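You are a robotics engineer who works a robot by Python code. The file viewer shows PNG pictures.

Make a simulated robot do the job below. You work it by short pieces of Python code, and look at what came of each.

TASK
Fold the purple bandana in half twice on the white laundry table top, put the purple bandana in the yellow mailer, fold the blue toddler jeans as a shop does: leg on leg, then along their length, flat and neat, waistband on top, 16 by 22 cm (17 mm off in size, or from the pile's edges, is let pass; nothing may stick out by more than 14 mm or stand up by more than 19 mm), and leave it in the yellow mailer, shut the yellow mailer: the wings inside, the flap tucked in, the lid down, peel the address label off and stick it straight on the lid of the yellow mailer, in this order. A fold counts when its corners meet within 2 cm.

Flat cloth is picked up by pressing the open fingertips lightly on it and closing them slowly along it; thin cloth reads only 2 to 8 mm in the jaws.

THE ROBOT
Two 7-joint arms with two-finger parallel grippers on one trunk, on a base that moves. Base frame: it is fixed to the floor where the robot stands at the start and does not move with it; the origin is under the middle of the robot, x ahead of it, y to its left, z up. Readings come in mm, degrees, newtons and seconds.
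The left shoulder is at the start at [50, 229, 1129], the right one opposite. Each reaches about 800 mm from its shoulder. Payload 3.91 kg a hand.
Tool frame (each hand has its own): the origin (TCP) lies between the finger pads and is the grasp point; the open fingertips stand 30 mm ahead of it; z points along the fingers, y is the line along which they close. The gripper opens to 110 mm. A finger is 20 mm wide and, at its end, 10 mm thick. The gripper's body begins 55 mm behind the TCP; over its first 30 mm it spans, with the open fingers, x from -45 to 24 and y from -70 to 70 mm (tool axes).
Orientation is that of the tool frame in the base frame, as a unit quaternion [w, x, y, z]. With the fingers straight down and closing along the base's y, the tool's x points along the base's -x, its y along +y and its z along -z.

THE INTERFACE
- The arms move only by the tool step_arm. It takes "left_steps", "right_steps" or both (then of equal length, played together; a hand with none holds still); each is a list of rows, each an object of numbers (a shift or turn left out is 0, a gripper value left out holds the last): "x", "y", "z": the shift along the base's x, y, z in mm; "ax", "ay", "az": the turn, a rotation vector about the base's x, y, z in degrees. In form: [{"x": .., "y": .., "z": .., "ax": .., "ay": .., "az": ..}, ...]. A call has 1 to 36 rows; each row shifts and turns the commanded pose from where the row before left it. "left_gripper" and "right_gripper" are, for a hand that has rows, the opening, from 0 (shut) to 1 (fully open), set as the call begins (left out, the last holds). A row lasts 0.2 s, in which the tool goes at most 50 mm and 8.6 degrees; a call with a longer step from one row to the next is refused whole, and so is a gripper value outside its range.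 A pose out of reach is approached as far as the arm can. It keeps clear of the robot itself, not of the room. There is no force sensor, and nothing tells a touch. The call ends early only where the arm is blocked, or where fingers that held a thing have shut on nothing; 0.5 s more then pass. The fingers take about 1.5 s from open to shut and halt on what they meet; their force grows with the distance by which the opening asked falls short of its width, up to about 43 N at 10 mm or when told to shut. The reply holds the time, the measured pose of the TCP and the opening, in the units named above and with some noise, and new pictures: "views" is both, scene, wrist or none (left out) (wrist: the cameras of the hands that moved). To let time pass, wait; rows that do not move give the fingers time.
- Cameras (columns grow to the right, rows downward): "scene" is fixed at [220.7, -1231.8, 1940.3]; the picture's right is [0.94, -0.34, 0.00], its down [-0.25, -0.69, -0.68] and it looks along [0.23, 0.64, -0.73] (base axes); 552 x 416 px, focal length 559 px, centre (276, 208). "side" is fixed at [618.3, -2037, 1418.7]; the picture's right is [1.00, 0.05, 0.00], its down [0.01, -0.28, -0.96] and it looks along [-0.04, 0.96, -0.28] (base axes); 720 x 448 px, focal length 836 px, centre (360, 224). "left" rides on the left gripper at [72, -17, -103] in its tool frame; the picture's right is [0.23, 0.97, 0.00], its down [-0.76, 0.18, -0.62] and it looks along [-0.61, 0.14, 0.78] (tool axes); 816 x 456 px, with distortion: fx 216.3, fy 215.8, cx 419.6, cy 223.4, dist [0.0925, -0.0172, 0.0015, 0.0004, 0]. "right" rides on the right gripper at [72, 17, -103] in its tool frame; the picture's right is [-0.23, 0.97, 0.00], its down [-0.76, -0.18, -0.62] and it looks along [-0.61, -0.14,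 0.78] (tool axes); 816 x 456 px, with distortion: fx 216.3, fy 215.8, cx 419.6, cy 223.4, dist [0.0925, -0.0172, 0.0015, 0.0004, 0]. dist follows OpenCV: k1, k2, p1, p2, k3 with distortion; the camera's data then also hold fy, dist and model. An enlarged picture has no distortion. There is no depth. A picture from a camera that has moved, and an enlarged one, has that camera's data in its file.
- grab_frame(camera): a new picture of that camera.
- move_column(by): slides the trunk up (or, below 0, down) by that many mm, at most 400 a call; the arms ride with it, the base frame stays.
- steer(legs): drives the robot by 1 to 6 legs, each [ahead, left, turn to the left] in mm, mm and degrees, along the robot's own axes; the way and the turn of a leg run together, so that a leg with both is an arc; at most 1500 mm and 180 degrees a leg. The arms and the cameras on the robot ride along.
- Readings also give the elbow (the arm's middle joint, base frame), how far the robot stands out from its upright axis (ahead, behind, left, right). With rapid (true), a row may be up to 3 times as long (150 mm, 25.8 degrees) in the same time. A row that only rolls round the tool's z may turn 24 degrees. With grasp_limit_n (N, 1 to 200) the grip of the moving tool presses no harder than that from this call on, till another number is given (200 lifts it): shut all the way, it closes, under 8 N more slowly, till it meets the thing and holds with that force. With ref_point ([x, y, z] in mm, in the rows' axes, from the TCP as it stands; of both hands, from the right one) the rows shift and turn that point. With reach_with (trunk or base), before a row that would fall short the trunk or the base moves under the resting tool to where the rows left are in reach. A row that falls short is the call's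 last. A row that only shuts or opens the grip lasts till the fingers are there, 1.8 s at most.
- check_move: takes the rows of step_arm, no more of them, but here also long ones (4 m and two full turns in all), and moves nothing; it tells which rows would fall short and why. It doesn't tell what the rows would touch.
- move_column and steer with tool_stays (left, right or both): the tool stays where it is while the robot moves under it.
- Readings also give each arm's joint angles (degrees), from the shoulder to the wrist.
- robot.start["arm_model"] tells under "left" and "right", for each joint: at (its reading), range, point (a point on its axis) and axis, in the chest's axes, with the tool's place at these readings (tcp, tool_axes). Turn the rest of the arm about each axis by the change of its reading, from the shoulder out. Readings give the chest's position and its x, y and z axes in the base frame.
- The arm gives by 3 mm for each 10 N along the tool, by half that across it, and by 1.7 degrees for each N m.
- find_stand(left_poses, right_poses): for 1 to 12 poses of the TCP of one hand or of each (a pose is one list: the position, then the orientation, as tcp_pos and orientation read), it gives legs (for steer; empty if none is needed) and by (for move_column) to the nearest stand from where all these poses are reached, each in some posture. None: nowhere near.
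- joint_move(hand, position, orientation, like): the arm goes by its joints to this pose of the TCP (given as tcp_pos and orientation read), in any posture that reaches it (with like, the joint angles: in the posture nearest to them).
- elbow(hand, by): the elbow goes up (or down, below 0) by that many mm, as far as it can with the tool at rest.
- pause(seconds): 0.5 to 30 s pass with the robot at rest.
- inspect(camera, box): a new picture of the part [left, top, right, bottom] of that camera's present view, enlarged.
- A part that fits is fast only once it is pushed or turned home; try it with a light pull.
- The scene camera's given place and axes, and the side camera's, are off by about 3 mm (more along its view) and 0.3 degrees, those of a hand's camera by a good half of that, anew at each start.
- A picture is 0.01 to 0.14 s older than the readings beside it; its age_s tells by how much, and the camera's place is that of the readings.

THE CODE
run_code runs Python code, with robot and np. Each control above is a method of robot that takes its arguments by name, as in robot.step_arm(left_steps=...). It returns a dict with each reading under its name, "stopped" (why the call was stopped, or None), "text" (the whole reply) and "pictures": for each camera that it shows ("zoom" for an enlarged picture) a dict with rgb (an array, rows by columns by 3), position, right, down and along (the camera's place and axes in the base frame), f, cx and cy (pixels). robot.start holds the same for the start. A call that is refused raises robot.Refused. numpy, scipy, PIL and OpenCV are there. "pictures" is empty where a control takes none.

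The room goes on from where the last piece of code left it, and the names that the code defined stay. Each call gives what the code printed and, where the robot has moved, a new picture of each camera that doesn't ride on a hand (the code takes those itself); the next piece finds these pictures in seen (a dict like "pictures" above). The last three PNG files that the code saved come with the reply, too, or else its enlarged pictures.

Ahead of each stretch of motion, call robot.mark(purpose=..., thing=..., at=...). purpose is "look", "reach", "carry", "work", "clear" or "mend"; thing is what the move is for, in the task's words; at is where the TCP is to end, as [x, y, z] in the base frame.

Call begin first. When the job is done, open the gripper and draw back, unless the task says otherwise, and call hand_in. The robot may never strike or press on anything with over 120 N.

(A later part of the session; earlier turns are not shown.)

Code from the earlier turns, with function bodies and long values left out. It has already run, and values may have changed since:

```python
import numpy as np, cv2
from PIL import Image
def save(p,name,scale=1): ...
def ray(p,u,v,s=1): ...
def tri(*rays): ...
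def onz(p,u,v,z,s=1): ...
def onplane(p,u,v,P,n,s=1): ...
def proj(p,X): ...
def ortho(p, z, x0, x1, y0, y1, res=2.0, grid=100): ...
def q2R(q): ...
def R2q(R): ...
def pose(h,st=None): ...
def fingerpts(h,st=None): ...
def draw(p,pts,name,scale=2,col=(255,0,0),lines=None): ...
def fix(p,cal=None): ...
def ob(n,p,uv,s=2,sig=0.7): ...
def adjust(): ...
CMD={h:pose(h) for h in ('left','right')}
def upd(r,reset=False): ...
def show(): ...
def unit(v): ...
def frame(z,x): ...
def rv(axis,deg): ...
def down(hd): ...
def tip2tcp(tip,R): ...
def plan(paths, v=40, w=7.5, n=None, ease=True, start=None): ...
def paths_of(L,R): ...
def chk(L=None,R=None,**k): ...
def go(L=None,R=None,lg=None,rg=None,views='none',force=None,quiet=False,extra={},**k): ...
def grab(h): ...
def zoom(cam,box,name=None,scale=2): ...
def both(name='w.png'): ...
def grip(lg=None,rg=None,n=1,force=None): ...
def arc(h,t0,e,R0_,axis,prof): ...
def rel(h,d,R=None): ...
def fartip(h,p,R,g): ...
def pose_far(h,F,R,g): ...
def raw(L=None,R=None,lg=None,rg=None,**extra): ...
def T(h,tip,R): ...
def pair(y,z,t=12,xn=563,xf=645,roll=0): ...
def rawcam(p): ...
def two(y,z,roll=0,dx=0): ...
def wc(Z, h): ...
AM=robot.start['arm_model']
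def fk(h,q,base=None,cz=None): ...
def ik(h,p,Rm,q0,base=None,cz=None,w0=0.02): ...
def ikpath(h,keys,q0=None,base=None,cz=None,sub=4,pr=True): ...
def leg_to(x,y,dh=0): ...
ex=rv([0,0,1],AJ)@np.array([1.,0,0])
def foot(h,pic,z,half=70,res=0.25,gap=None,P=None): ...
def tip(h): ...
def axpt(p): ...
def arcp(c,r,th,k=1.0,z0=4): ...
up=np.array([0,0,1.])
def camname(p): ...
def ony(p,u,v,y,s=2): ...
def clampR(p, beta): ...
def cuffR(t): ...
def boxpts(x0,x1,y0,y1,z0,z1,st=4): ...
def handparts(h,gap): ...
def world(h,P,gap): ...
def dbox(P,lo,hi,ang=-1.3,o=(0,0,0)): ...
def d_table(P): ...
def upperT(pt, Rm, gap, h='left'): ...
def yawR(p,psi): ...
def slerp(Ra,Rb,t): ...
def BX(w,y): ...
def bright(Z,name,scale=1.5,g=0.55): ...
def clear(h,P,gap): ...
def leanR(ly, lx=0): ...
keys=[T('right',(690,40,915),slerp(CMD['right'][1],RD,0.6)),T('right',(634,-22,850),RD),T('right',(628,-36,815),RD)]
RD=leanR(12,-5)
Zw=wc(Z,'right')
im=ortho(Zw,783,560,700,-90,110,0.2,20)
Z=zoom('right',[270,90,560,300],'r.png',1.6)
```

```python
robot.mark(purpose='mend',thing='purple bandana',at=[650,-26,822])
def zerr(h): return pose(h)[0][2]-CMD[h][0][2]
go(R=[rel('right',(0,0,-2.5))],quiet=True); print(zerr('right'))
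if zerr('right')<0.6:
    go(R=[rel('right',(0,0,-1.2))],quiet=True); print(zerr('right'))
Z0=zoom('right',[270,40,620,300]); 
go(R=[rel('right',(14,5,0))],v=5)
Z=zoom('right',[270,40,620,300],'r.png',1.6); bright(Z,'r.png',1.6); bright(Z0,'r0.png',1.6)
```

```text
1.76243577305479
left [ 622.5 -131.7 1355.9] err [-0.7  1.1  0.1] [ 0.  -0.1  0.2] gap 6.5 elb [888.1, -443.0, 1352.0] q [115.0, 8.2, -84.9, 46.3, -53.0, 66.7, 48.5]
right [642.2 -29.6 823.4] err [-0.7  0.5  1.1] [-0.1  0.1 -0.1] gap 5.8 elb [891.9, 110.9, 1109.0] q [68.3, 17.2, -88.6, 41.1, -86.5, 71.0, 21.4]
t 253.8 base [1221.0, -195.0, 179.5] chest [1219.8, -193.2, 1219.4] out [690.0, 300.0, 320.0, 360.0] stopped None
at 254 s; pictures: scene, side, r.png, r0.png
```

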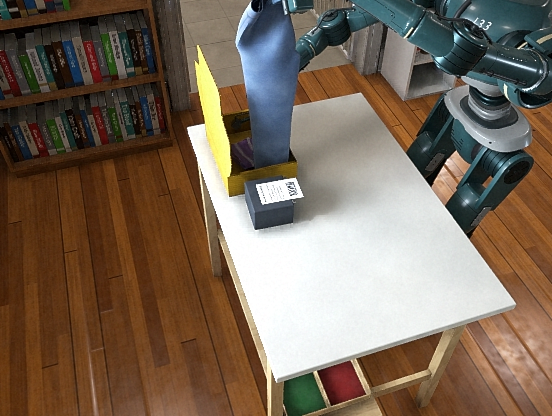

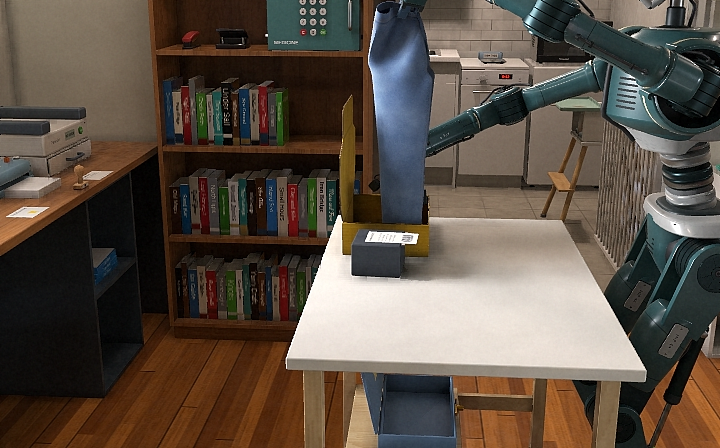

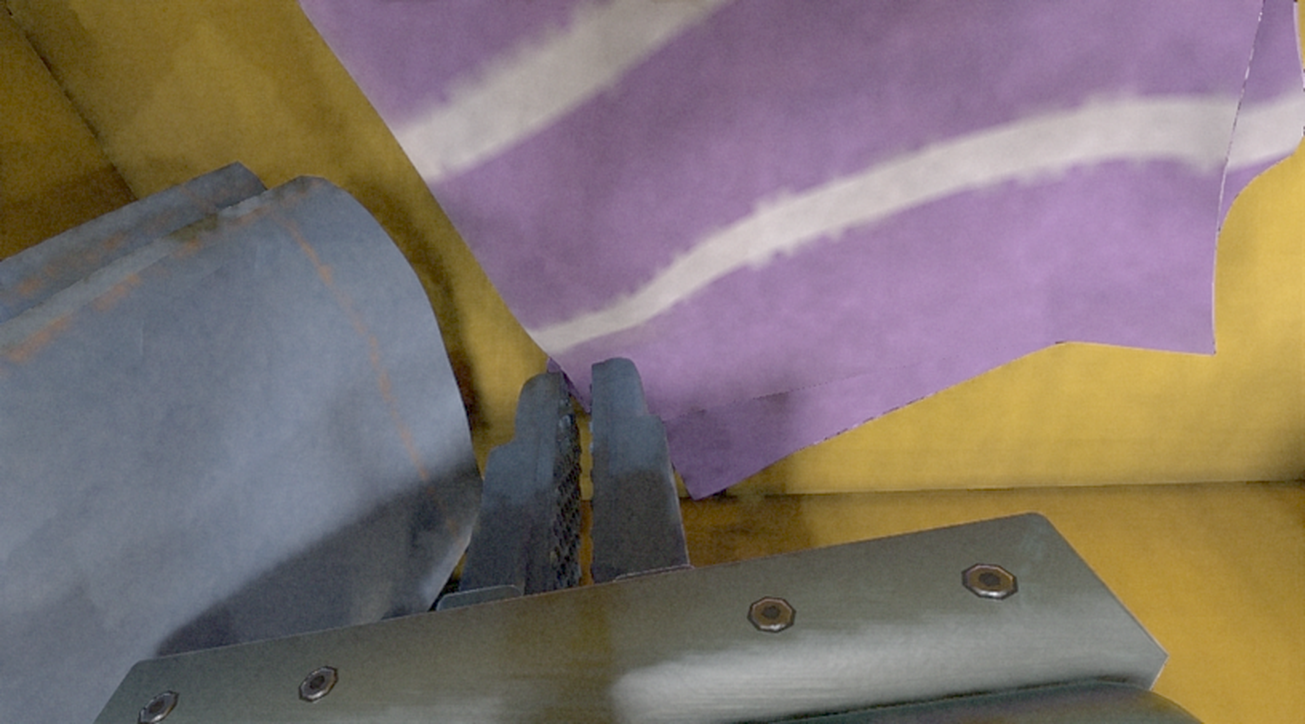

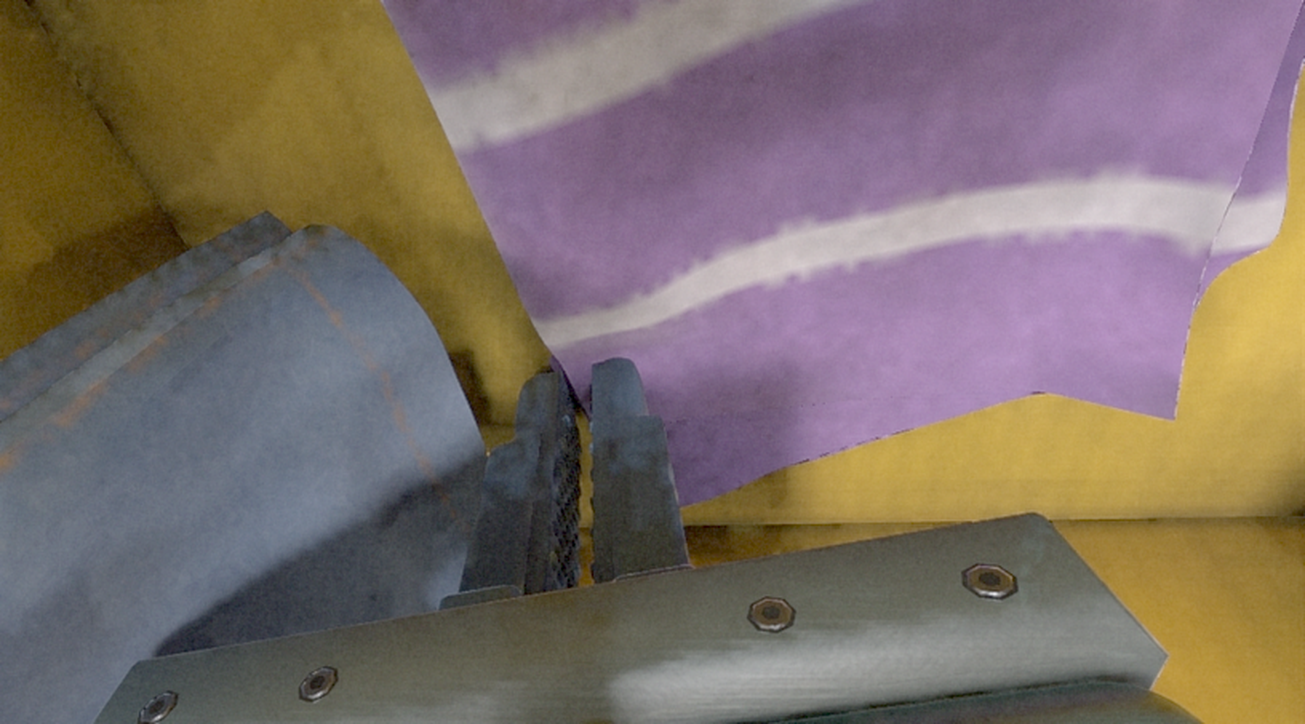

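```python
robot.mark(purpose='mend',thing='purple bandana',at=[628,-20,850])
go(R=[rel('right',(-24,-5,0))],v=7,quiet=True)
Z0=zoom('right',[270,40,620,300])
go(R=[rel('right',(0,0,10)),rel('right',(22,10,42))],v=18)
Z=zoom('right',[270,20,620,280],'r.png',1.6); bright(Z,'r.png',1.6); bright(Z0,'r0.png',1.6)
im=ortho(wc(Z,'right'),783,500,700,-90,110,0.22,20)
Image.fromarray((255*(im/255.)**0.6).astype(np.uint8)).save('o.png')
```

```text
left [ 622.4 -131.5 1356. ] err [-0.8  1.3  0.2] [ 0.  -0.1  0.2] gap 6.5 elb [888.1, -443.0, 1352.0] q [115.0, 8.2, -84.9, 46.3, -53.0, 66.7, 48.5]
right [641.4 -24.  864.4] err [0.5 1.1 0.1] [-0.   0.1 -0.1] gap 5.8 elb [890.9, 133.1, 1129.0] q [72.0, 21.3, -88.2, 48.6, -86.2, 74.5, 25.4]
t 256.7 base [1221.0, -195.0, 179.5] chest [1219.6, -192.8, 1219.6] out [690.0, 300.0, 320.0, 380.0] stopped None
at 257 s; pictures: scene, side, r.png, r0.png, o.png
```

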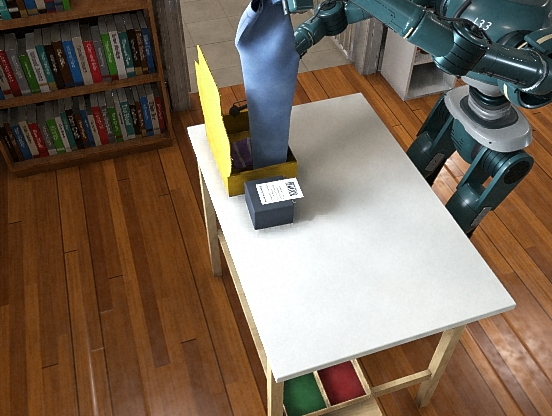

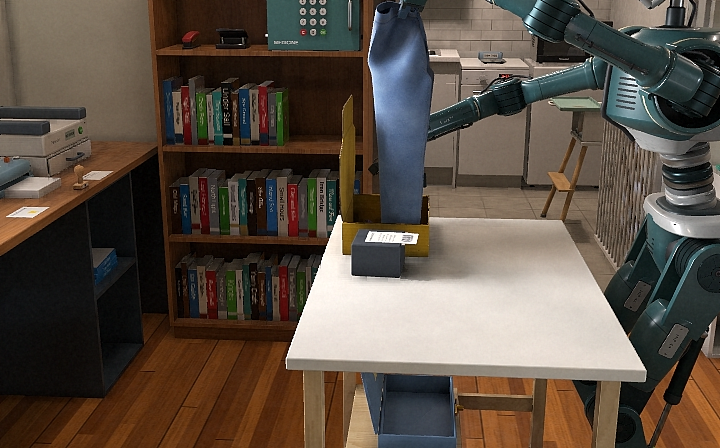

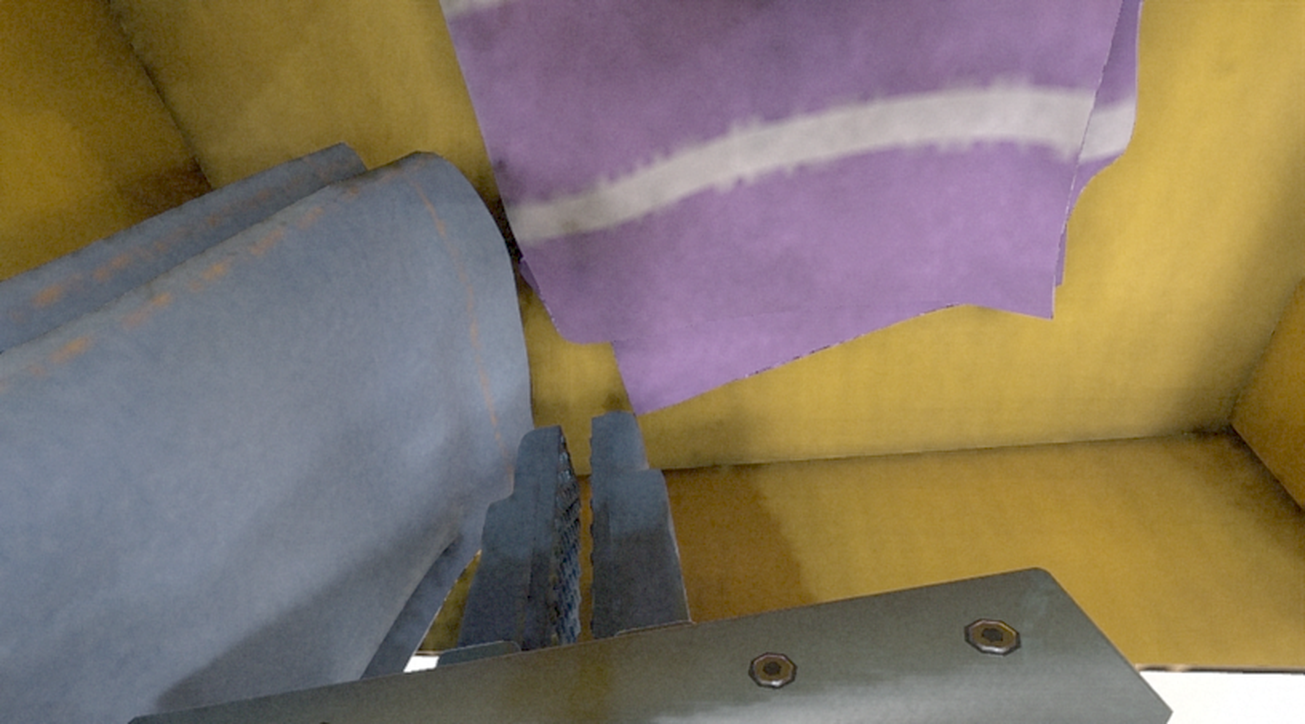

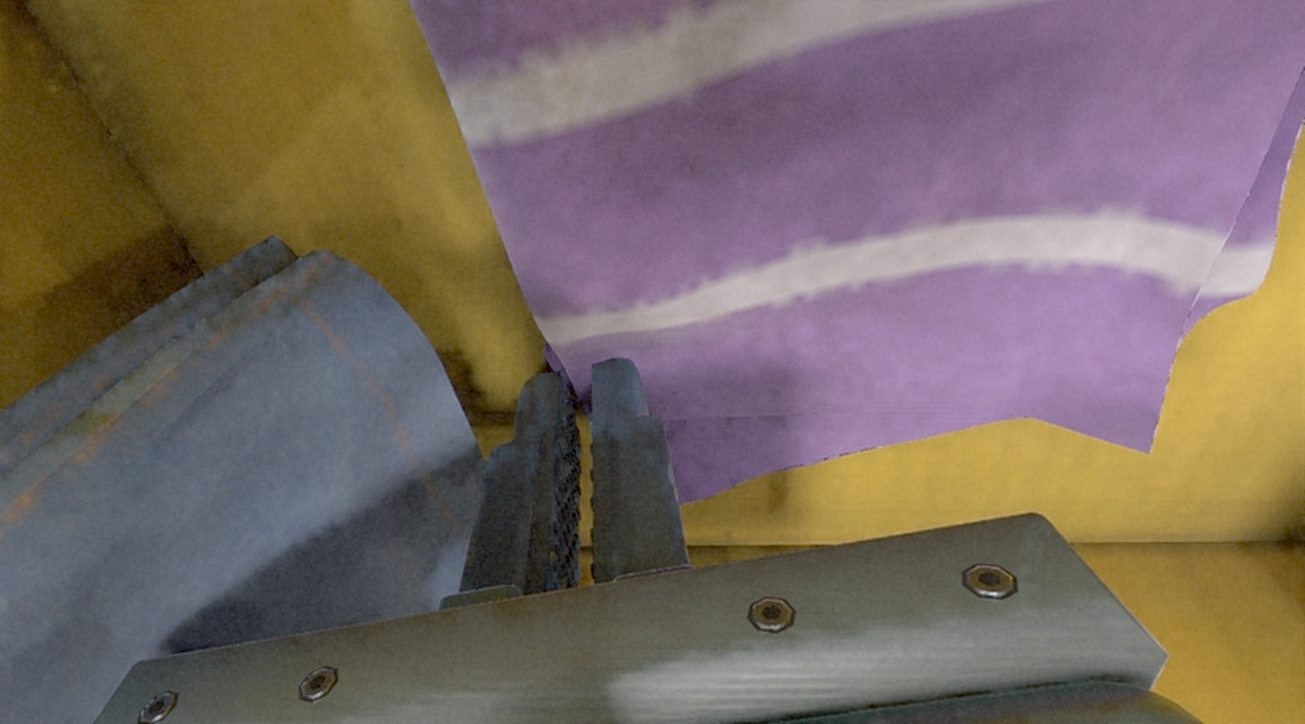

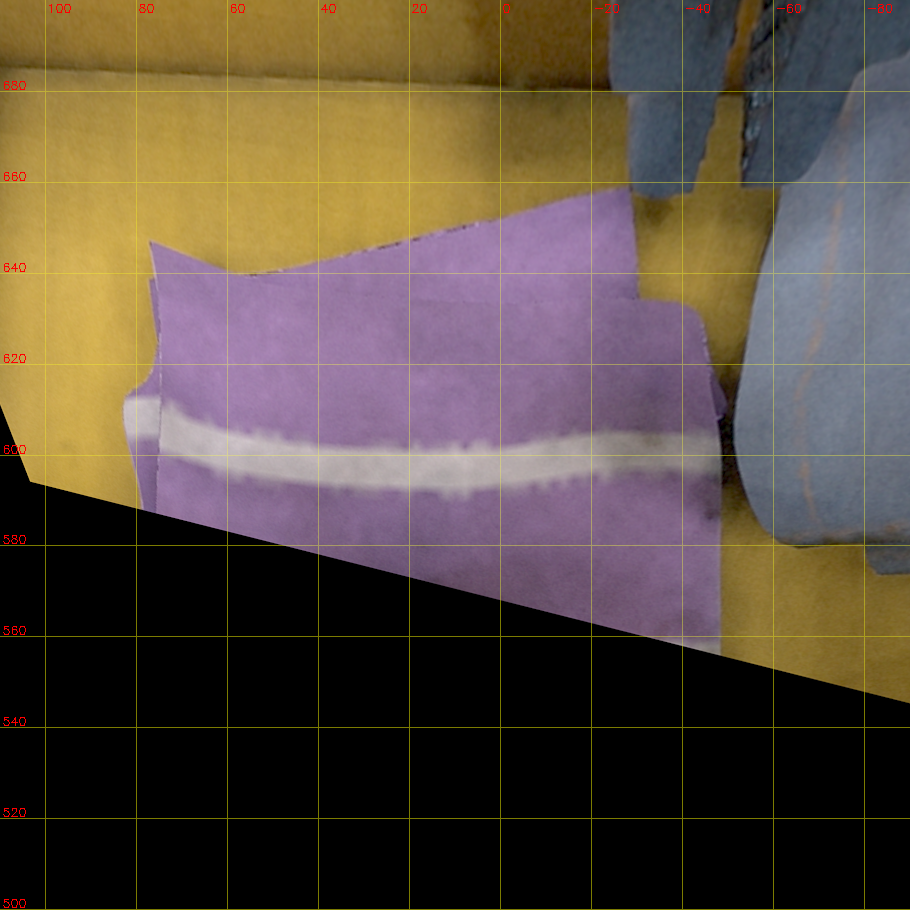

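```python
def vR(camdeg,lean=0,toward=0):
    # fingers down, camera on the side camdeg (deg from +x); body leaning by `lean` toward heading `toward`
    c=np.array([np.cos(np.radians(camdeg)),np.sin(np.radians(camdeg)),0]); t=np.array([np.cos(np.radians(toward)),np.sin(np.radians(toward)),0])
    return frame(-(np.cos(np.radians(lean))*up+np.sin(np.radians(lean))*t),c)
print(np.array(AM['right']['range']))
RG=vR(98,3,8)
keys=[T('right',(645,5,850),vR(140,4,60)),T('right',(648,2,815),RG),T('right',(649,2,782),RG),T('right',(638,0,782),RG),T('right',(615,15,900),RG),T('right',(620,20,1135),RG),T('right',(850,-20,1135),vR(150)),T('right',(850,-100,1045),vR(180)),T('right',(850,140,785),vR(180))]
ikpath('right',keys)
for k in keys[:6]: print(clear('right',k,24))
```

```text
[[ -66.  170.]
 [ -23.  147.]
 [-147.  147.]
 [   2.  144.]
 [-164.  164.]
 [-115.  115.]
 [-172.  172.]]
right [648.   9. 888.] q [ 76.  29. -92.  64. -96.  73.  75.] err 0.0 0.0 elb [ 903.  172. 1150.]
right [651.   4. 853.] q [  72.   27.  -92.   62. -101.   71.  119.] err 0.0 0.0 elb [ 903.  160. 1131.]
right [652.   4. 820.] q [  68.   25.  -92.   58. -103.   68.  117.] err 0.0 0.0 elb [ 905.  149. 1113.]
right [641.   2. 820.] q [  68.   22.  -91.   53. -102.   68.  115.] err 0.0 0.0 elb [ 900.  137. 1111.]
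right [618.  17. 938.] q [ 81.  26. -91.  58. -95.  79. 114.] err 0.0 0.0 elb [ 891.  156. 1174.]
right [ 623.   22. 1173.] q [ 110.   25. -101.   55.  -75.   95.  111.] err 0.0 0.0 elb [ 901.  151. 1315.]
right [ 852.  -18. 1173.] q [ 125.   47. -103.  116.  -63.   91.   96.] err 0.0 0.0 elb [ 988.  249. 1347.]
right [ 852.  -98. 1083.] q [ 112.   33. -104.  117.  -74.   81.   80.] err 0.0 0.0 elb [ 922.  191. 1316.]
right [852. 142. 823.] q [  69.   67. -104.  107. -110.   61.   45.] err 0.0 0.0 elb [1047.  313. 1165.]
{'wall-y': (107, 'f-'), 'wall+y': (91, 'rail'), 'front': (12, 'f+'), 'lid': (77, 'cam'), 'disp': (149, 'rail')}
{'wall-y': (93, 'back'), 'wall+y': (78, 'cam'), 'front': (0, 'f+'), 'lid': (102, 'rail'), 'disp': (134, 'back')}
{'wall-y': (83, 'back'), 'wall+y': (46, 'cam'), 'front': (-2, 'f+'), 'lid': (103, 'rail'), 'disp': (127, 'back')}
{'wall-y': (81, 'back'), 'wall+y': (47, 'cam'), 'front': (5, 'rail'), 'lid': (92, 'rail'), 'disp': (125, 'back')}
{'wall-y': (136, 'f-'), 'wall+y': (105, 'f+'), 'front': (57, 'f+'), 'lid': (69, 'rail'), 'disp': (178, 'f-')}
{'wall-y': (308, 'f-'), 'wall+y': (290, 'f+'), 'front': (277, 'f+'), 'lid': (105, 'f-'), 'disp': (333, 'f-')}
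at 257 s; pictures: none, as the robot has not moved
```

```python
RG=vR(98,2,8)
robot.mark(purpose='mend',thing='purple bandana',at=[647,10,830])
go(R=[T('right',(638,0,838),vR(140,4,70)),T('right',(643,7,812),RG),T('right',(644.5,8,792),RG)],rg=21,v=25,w=12)
Z=zoom('right',[290,90,560,290],'r.png',1.6); bright(Z,'r.png',1.6)
print(clear('right',T('right',(644.5,8,782),RG),21))
```

```text
left [ 622.3 -131.6 1355.9] err [-0.9  1.2  0.1] [ 0.  -0.1  0.2] gap 6.5 elb [888.1, -443.0, 1352.0] q [115.0, 8.2, -85.0, 46.3, -53.1, 66.6, 48.5]
right [647.7  10.4 829.2] err [ 0.7  0.6 -0.4] [0.1 0.1 0.1] gap 20.7 elb [899.1, 151.0, 1124.9] q [71.2, 24.8, -95.1, 57.0, -98.8, 68.1, 116.2]
t 260.0 base [1221.0, -195.0, 179.5] chest [1219.6, -192.9, 1219.8] out [660.0, 300.0, 320.0, 400.0] stopped None
{'wall-y': (89, 'back'), 'wall+y': (45, 'cam'), 'front': (5, 'f+'), 'lid': (97, 'rail'), 'disp': (132, 'back')}
at 260 s; pictures: scene, side, r.png
```

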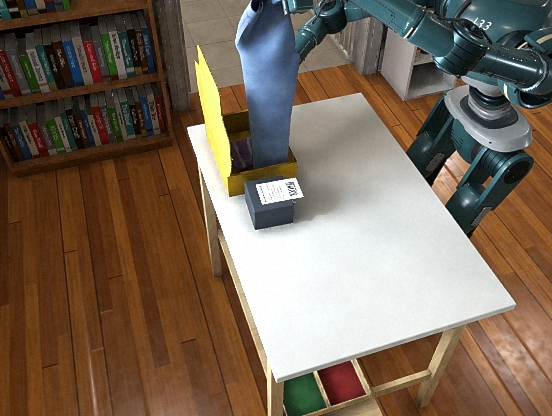

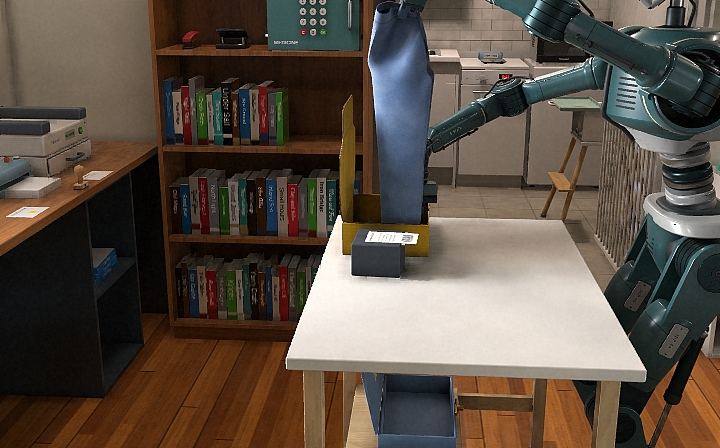

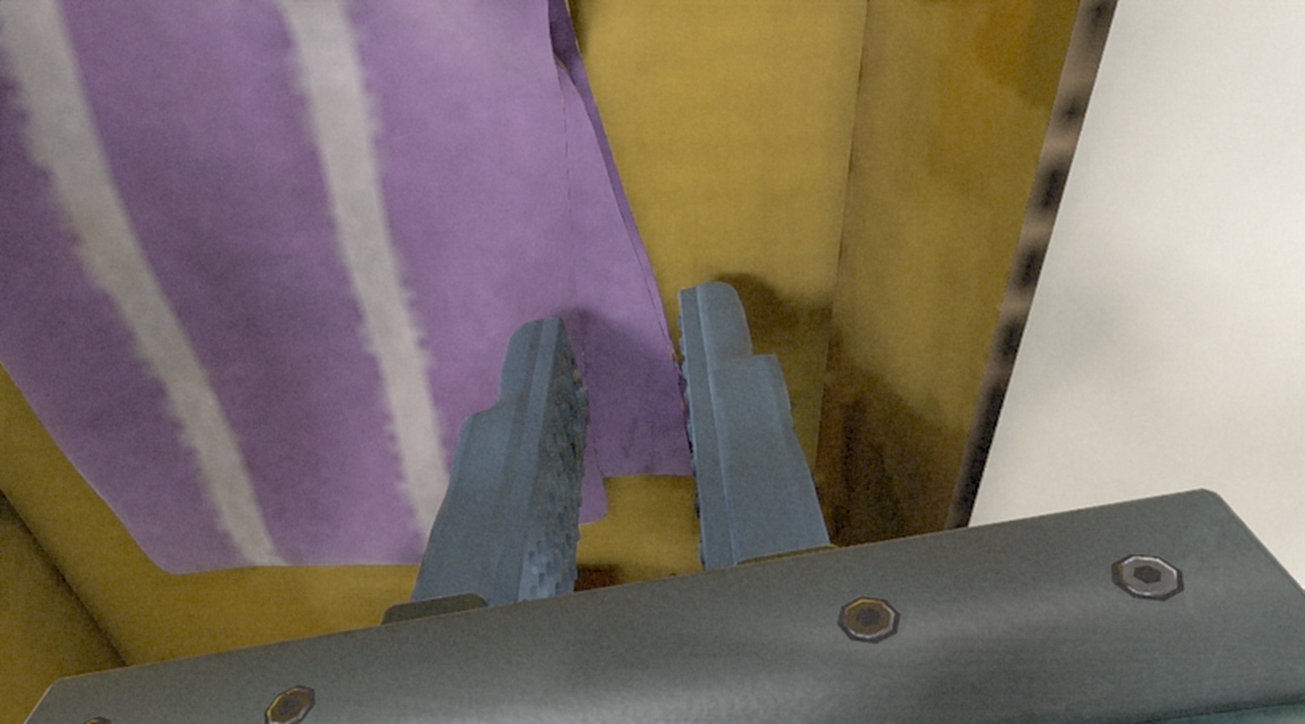

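```python
robot.mark(purpose='mend',thing='purple bandana',at=[637,9,820])
go(R=[rel('right',(0.3,0,-9.3))],v=6,quiet=True); print(zerr('right'))
if zerr('right')<0.8:
    go(R=[rel('right',(0,0,-1.2))],quiet=True); print(zerr('right'))
Z0=zoom('right',[330,140,500,280]); bright(Z0,'r0.png',1.3)
u=np.array([np.cos(np.radians(8)),np.sin(np.radians(8)),0])
raw(R=[rel('right',-9*u),rel('right',-9*u),rel('right',-9*u)],rg=0,grasp_limit_n=200)
Z=zoom('right',[330,140,500,280]); bright(Z,'r.png',1.3)
```

```text
0.21827518942700408
1.0182751894270723
left [ 622.8 -131.9 1356.3] err [-0.4  0.9  0.5] [ 0.  -0.1  0.2] gap 6.5 elb [888.1, -444.0, 1351.9] q [115.0, 8.2, -85.0, 46.4, -53.1, 66.6, 48.5]
right [638.7   7.7 823. ] err [ 0.3 -0.9  3.9] [-0.2 -0.1  0.2] gap 1.7 elb [895.0, 137.1, 1120.3] q [70.5, 22.0, -94.5, 51.4, -97.8, 67.7, 113.0]
t 262.4 base [1221.0, -195.0, 179.5] chest [1220.1, -193.3, 1219.7] out [660.0, 300.0, 320.0, 390.0] stopped None
at 262 s; pictures: scene, side, r0.png, r.png
```

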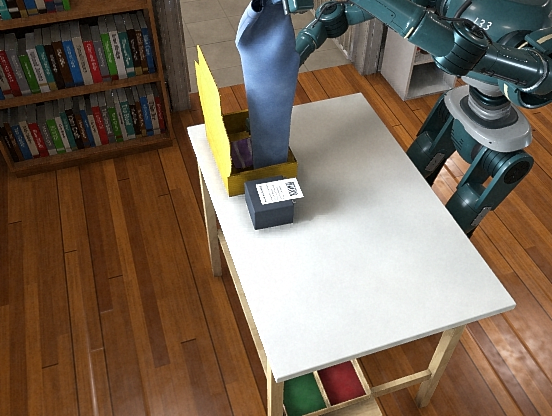

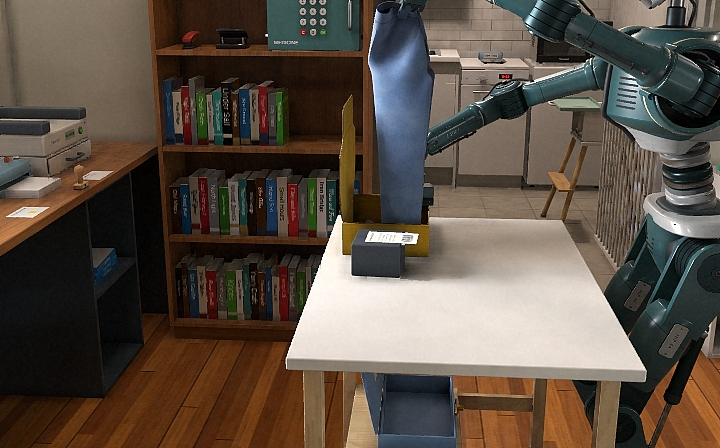

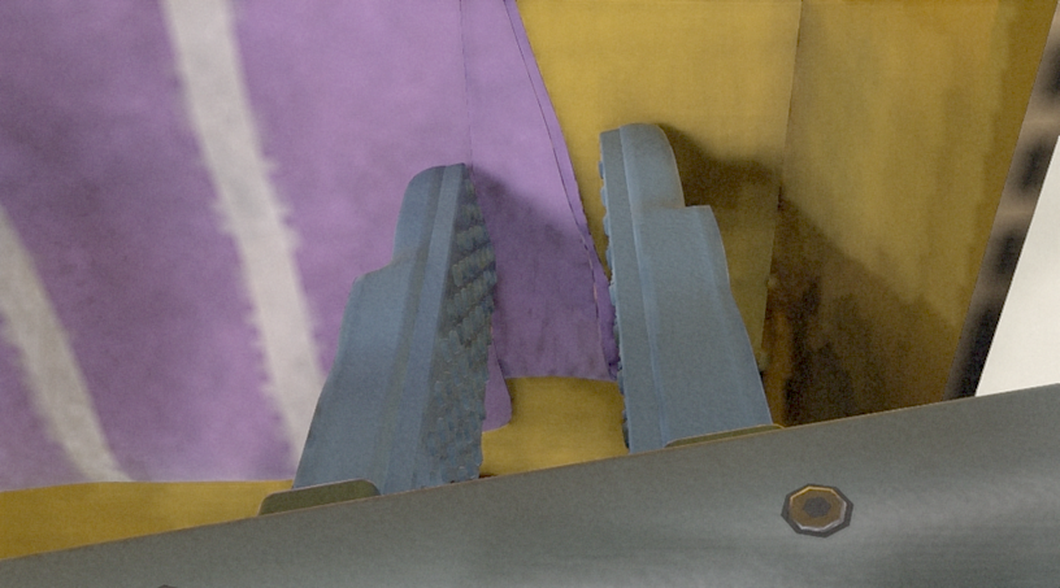

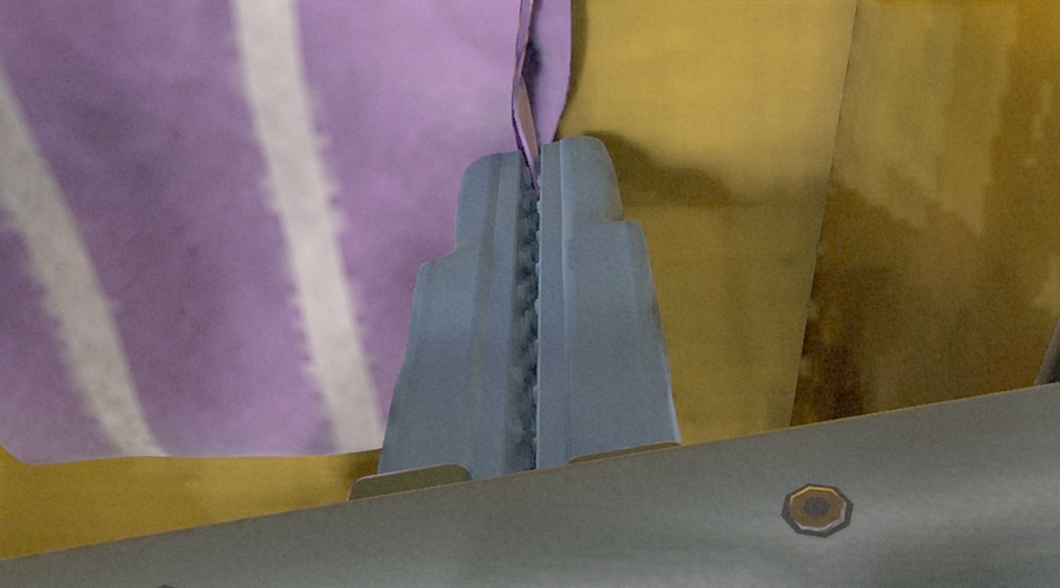

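```python
robot.mark(purpose='mend',thing='purple bandana',at=[625,14,865])
go(R=[rel('right',(-2,0,12)),rel('right',(-12,6,45))],v=15)
Z=zoom('right',[250,0,580,290],'r.png',1.6); bright(Z,'r.png',1.6)
```

```text
left [ 622.2 -131.3 1355.9] err [-1.   1.5  0.1] [ 0.  -0.1  0.2] gap 6.5 elb [888.0, -442.9, 1352.0] q [115.0, 8.2, -85.0, 46.3, -53.1, 66.6, 48.5]
right [626.3  16.3 864. ] err [-0.1  1.7 -0.1] [-0.1 -0.3  0. ] gap 1.7 elb [891.0, 142.9, 1140.0] q [74.4, 23.3, -93.3, 52.5, -96.4, 72.1, 112.0]
t 263.9 base [1221.0, -195.0, 179.5] chest [1219.7, -193.0, 1219.7] out [660.0, 300.0, 320.0, 390.0] stopped None
at 264 s; pictures: scene, side, r.png
```

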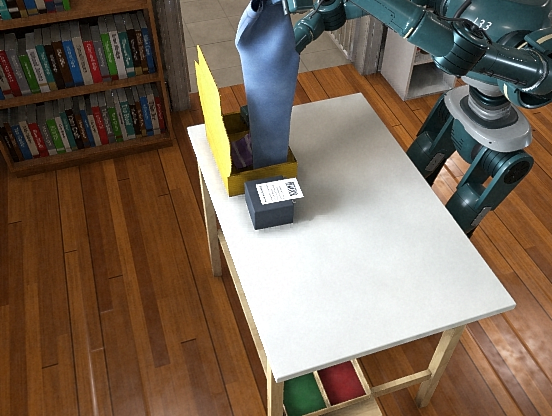

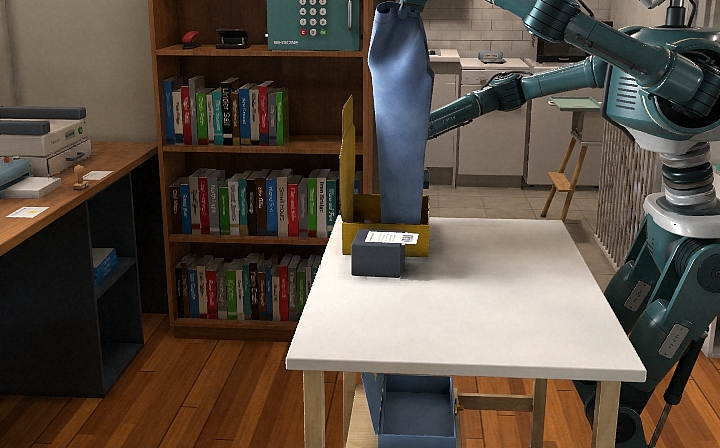

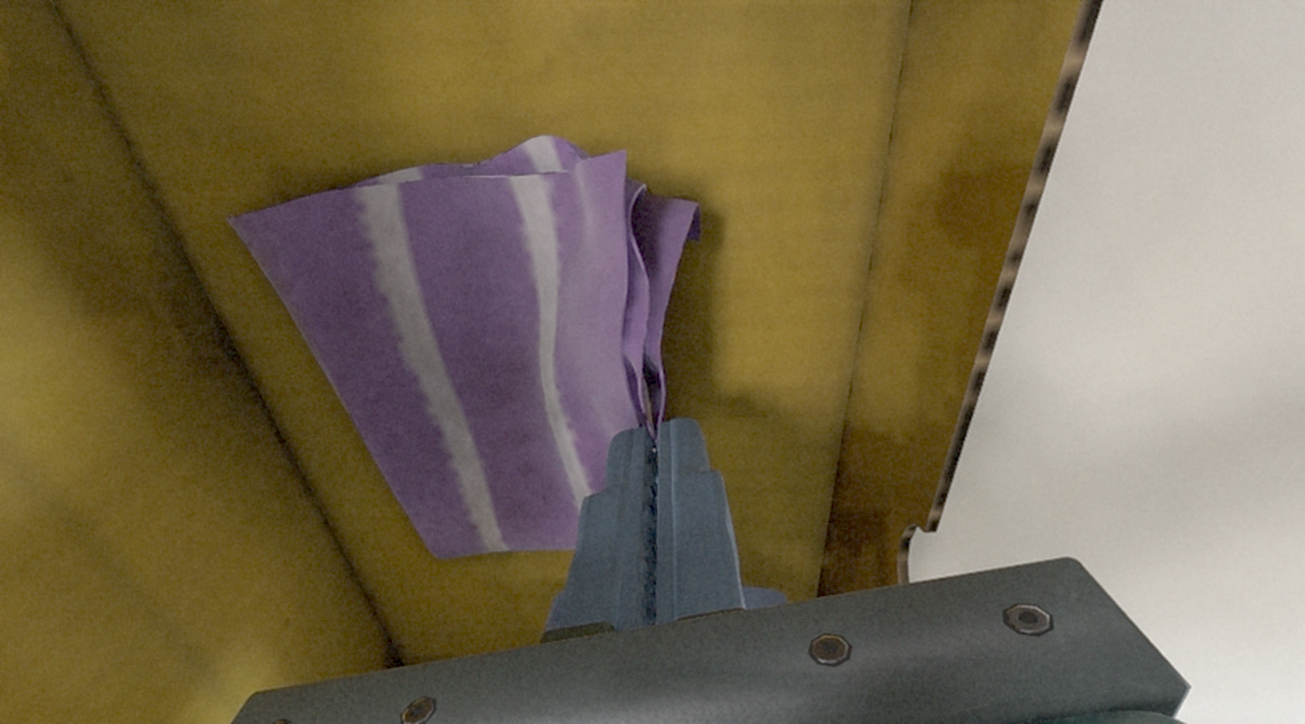

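```python
robot.mark(purpose='mend',thing='purple bandana',at=[630,35,1175])
go(R=[T('right',(618,22,900),RG),T('right',(618,28,1000),RG),T('right',(625,32,1135),RG)],v=30)
Z=zoom('right',[200,0,600,300],'r.png',1.6); bright(Z,'r.png',1.4)
Zs=zoom('side',[300,60,480,280],'s.png',1.5)
```

```text
left [ 622.  -131.3 1355.7] err [-1.2  1.5 -0.1] [ 0.  -0.1  0.2] gap 6.5 elb [888.0, -442.9, 1352.0] q [115.0, 8.2, -85.0, 46.3, -53.1, 66.6, 48.5]
right [ 628.1   34.8 1172.3] err [ 0.6  1.  -0.3] [ 0.3 -0.   0.1] gap 1.7 elb [895.1, 162.0, 1282.8] q [102.5, 27.0, -85.0, 56.6, -87.5, 103.4, 111.7]
t 266.7 base [1221.0, -195.0, 179.5] chest [1219.6, -193.0, 1219.7] out [660.0, 300.0, 320.0, 410.0] stopped None
at 268 s; pictures: scene, side, r.png, s.png
```

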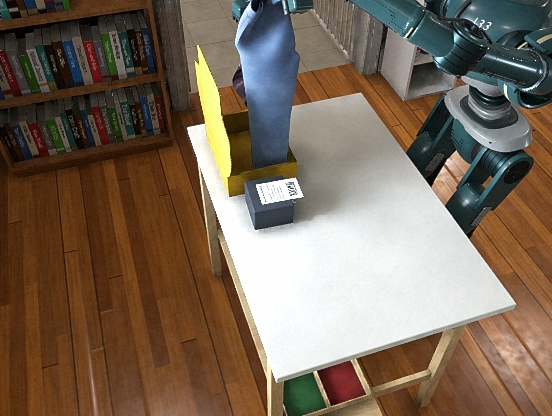

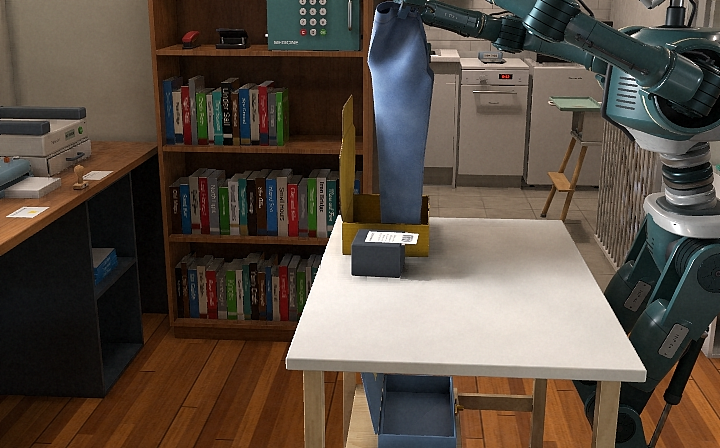

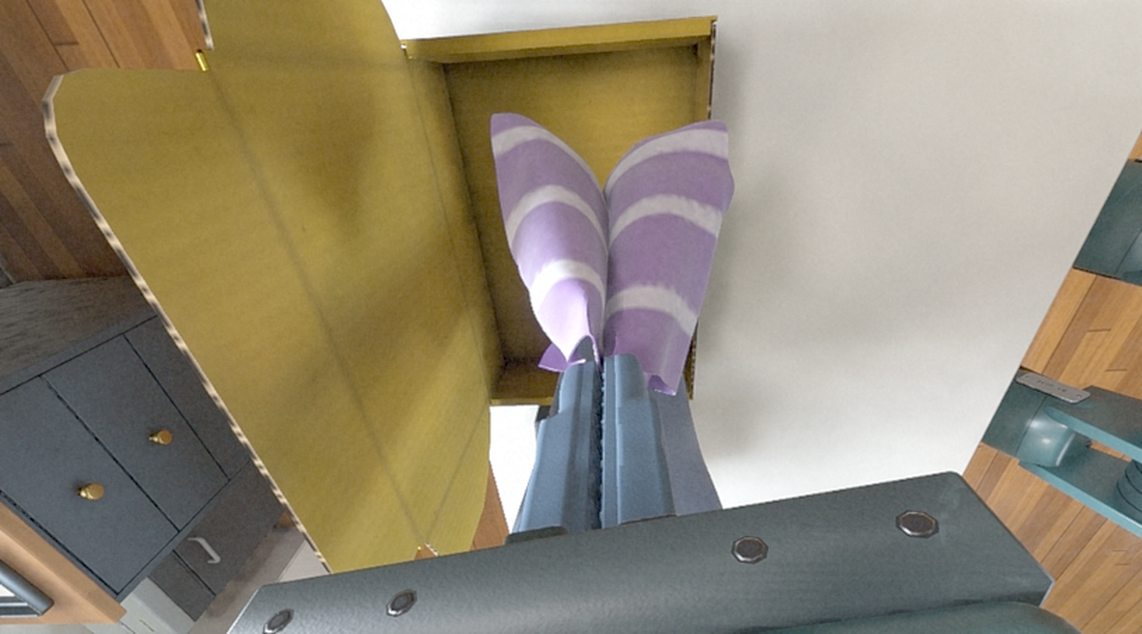

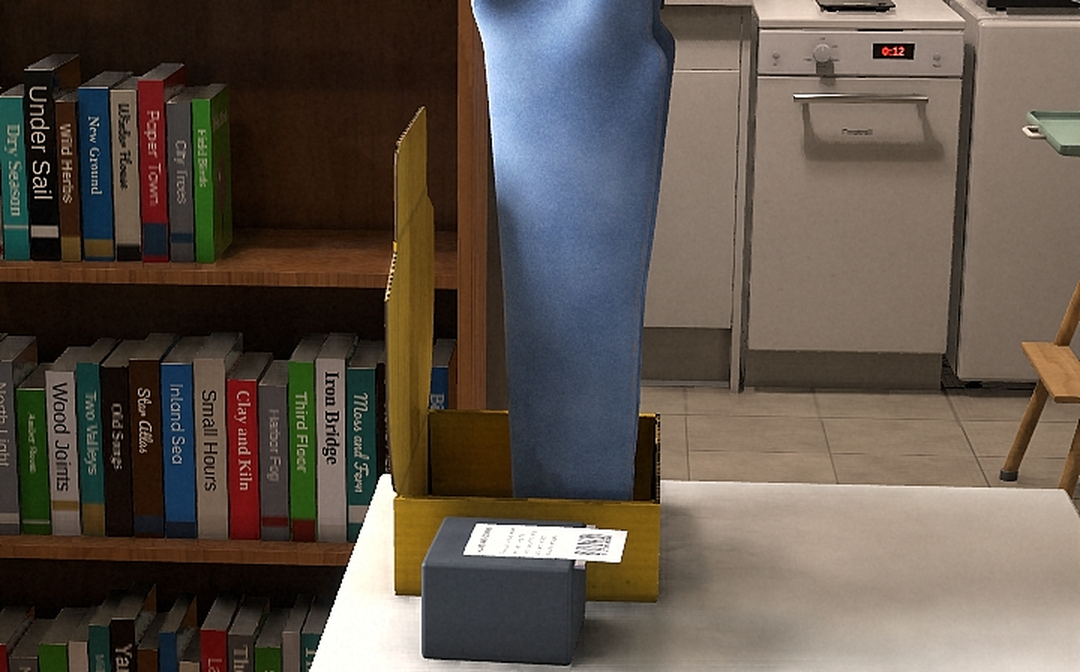

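```python
robot.mark(purpose='mend',thing='purple bandana',at=[800,30,1120])
go(R=[T('right',(720,32,1138),RG),T('right',(790,25,1125),RG),T('right',(800,20,1075),RG)],v=28)
Z=zoom('right',[200,0,600,300],'r.png',1.6); bright(Z,'r.png',1.3)
Zs=zoom('side',[380,100,520,250],'s.png',1.3)
Zc=zoom('scene',[260,10,400,160],'c.png',1.5)
```

```text
left [ 622.1 -131.4 1355.8] err [-1.1  1.4 -0. ] [ 0.  -0.1  0.2] gap 6.5 elb [888.2, -444.1, 1352.2] q [115.0, 8.2, -85.0, 46.4, -53.1, 66.6, 48.6]
right [ 801.8   22.5 1113.2] err [-0.7  0.7  0.6] [-0.1  0.   0. ] gap 1.7 elb [971.1, 271.1, 1250.2] q [97.7, 52.2, -83.7, 112.3, -82.4, 98.3, 142.3]
t 270.6 base [1221.0, -194.9, 179.5] chest [1219.7, -193.0, 1220.1] out [660.0, 300.0, 320.0, 520.0] stopped None
at 272 s; pictures: scene, side, r.png, s.png, c.png
```

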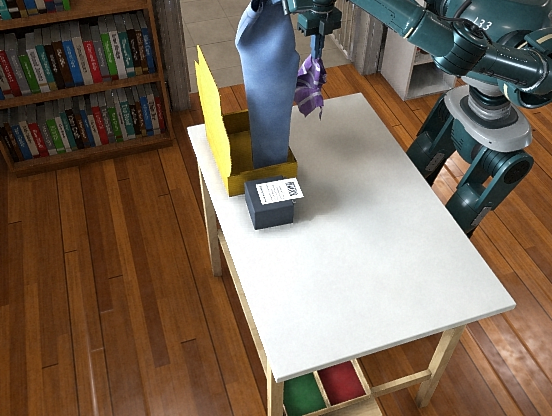

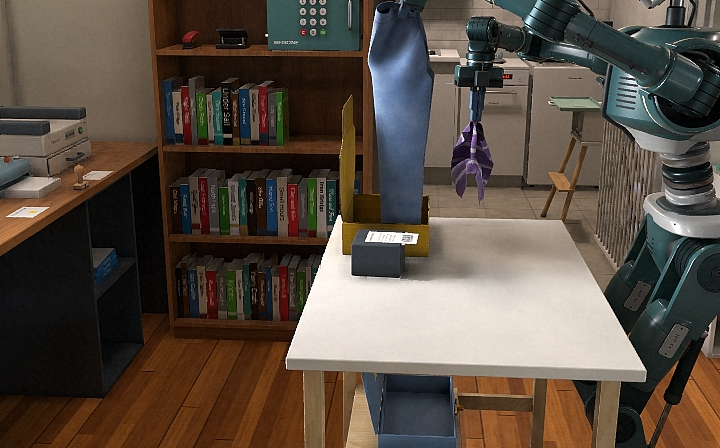

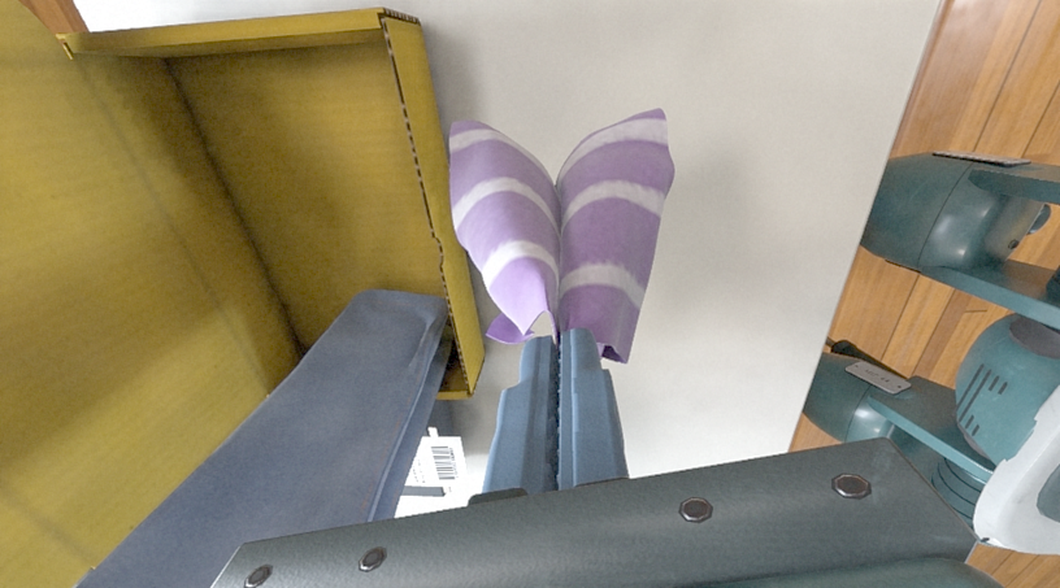

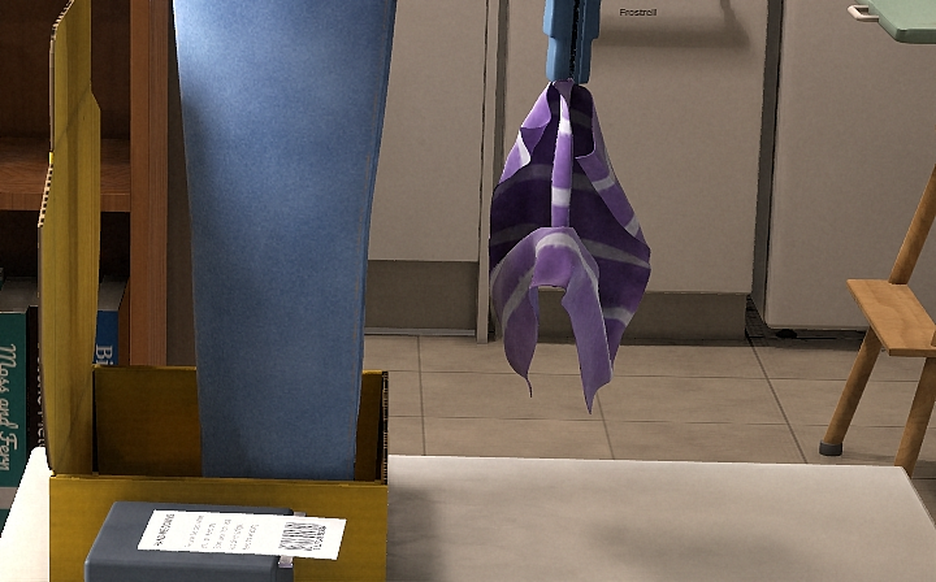

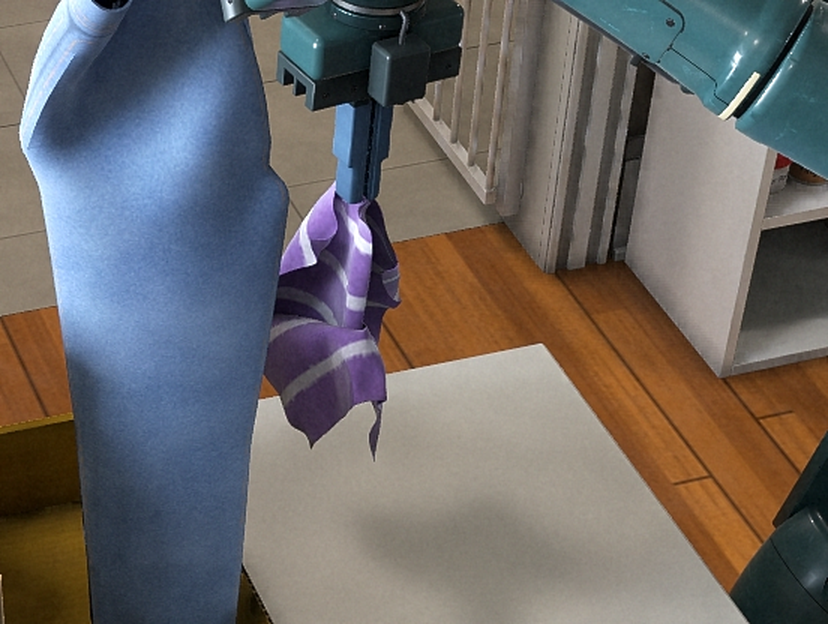

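```python
def cR(p,b,yaw): return rv(up,yaw)@clampR(p,b)
KL=[T('left',(615,-112,1415),cR(25,16,0)),T('left',(760,-190,1418),cR(28,16,25)),T('left',(720,-420,1400),cR(35,16,68)),T('left',(548,-520,1340),cR(40,16,90))]
KL2=[T('left',(680,-520,1195),cR(40,16,90)),T('left',(880,-520,985),cR(35,16,90)),T('left',(1000,-520,855),cR(25,16,90)),T('left',(1050,-520,798),cR(18,16,90))]
ikpath('left',KL+KL2+[T('left',(1052,-520,782),cR(10,16,90)),T('left',(1100,-520,790),cR(18,16,90))])
KR=[T('right',(820,50,1075),vR(125)),T('right',(850,90,1065),vR(165)),T('right',(885,130,1050),vR(205)),T('right',(920,165,1020),vR(245))]
KR2=[T('right',(880,80,945),vR(245,8,245)),T('right',(840,-5,875),vR(245,15,245)),T('right',(800,-90,820),vR(245,22,245)),T('right',(775,-145,792),vR(245,25,245))]
ikpath('right',KR+KR2)
r=chk(L=KL+KL2,R=KR+KR2)
```

```text
left [ 626. -137. 1426.] q [115.   9. -76.  43. -49.  63.  49.] err 0.0 0.0 elb [ 890. -450. 1353.]
left [ 781. -209. 1431.] q [130.  38. -81. 102. -79.  57. 113.] err 0.0 0.0 elb [ 971. -595. 1387.]
left [ 748. -420. 1416.] q [133.  53. -83. 106. -97.  86. 129.] err 0.0 0.0 elb [1022. -658. 1360.]
left [ 574. -511. 1358.] q [ 122.   39.  -94.   70. -112.   79.  126.] err 0.0 0.0 elb [ 951. -601. 1352.]
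left [ 706. -511. 1213.] q [ 110.   65.  -91.  119. -124.   85.  149.] err 0.0 0.0 elb [1027. -695. 1270.]
left [ 907. -511. 1001.] q [ 115.  120. -144.  141. -161.   35.  140.] err 60.9 18.2 elb [1291. -699. 1144.]
left [1030. -511.  866.] q [  88.  144. -144.  141. -161.    8.  121.] err 73.1 25.4 elb [1412. -617. 1214.]
left [1081. -511.  806.] q [  80.  142. -144.  137. -161.    1.  123.] err 109.8 35.1 elb [1403. -627. 1246.]
left [1084. -511.  786.] q [-26.  54. -73. 102. -88. -96.  44.] err 0.0 0.0 elb [1249. -664. 1041.]
left [1131. -511.  798.] q [-38.  56. -68. 108. -89. -93.  41.] err 0.0 0.0 elb [1276. -672. 1068.]
right [ 822.   52. 1113.] q [ 114.   58. -103.  115.  -75.   91.  111.] err 0.0 0.0 elb [1007.  288. 1290.]
right [ 852.   92. 1103.] q [ 115.   68. -104.  121.  -78.   93.   67.] err 0.0 0.0 elb [1051.  316. 1272.]
right [ 886.  132. 1088.] q [ 111.   80. -100.  127.  -81.   96.   22.] err 0.0 0.0 elb [1104.  337. 1244.]
right [ 922.  167. 1058.] q [ 98.  91. -92. 132. -86.  95. -25.] err 0.0 0.0 elb [1162.  345. 1221.]
right [880.  78. 982.] q [  90.   64. -101.  127.  -97.   89.   -3.] err 0.0 0.0 elb [1024.  307. 1217.]
right [838. -10. 912.] q [  86.   38. -108.  109.  -98.   86.    8.] err 0.0 0.0 elb [ 918.  211. 1194.]
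right [797. -98. 855.] q [  80.   13. -111.   81.  -95.   88.    6.] err 0.0 0.0 elb [ 873.   88. 1158.]
right [ 771. -155.  827.] q [  73.   -2. -109.   57.  -96.   90.   -2.] err 0.0 0.0 elb [ 879.    6. 1125.]
Traceback (most recent call last):
  File "code153", line 8, in <module>
    r=chk(L=KL+KL2,R=KR+KR2)
  File "code12", line 54, in chk
    r=robot.check_move(**{h+'_steps':x for h,x in rows.items()}); print(n,'rows:',r['text'][:900]); return r
Refused: the rows must be a list of 1 to 36 entries
at 272 s; pictures: none, as the robot has not moved
```

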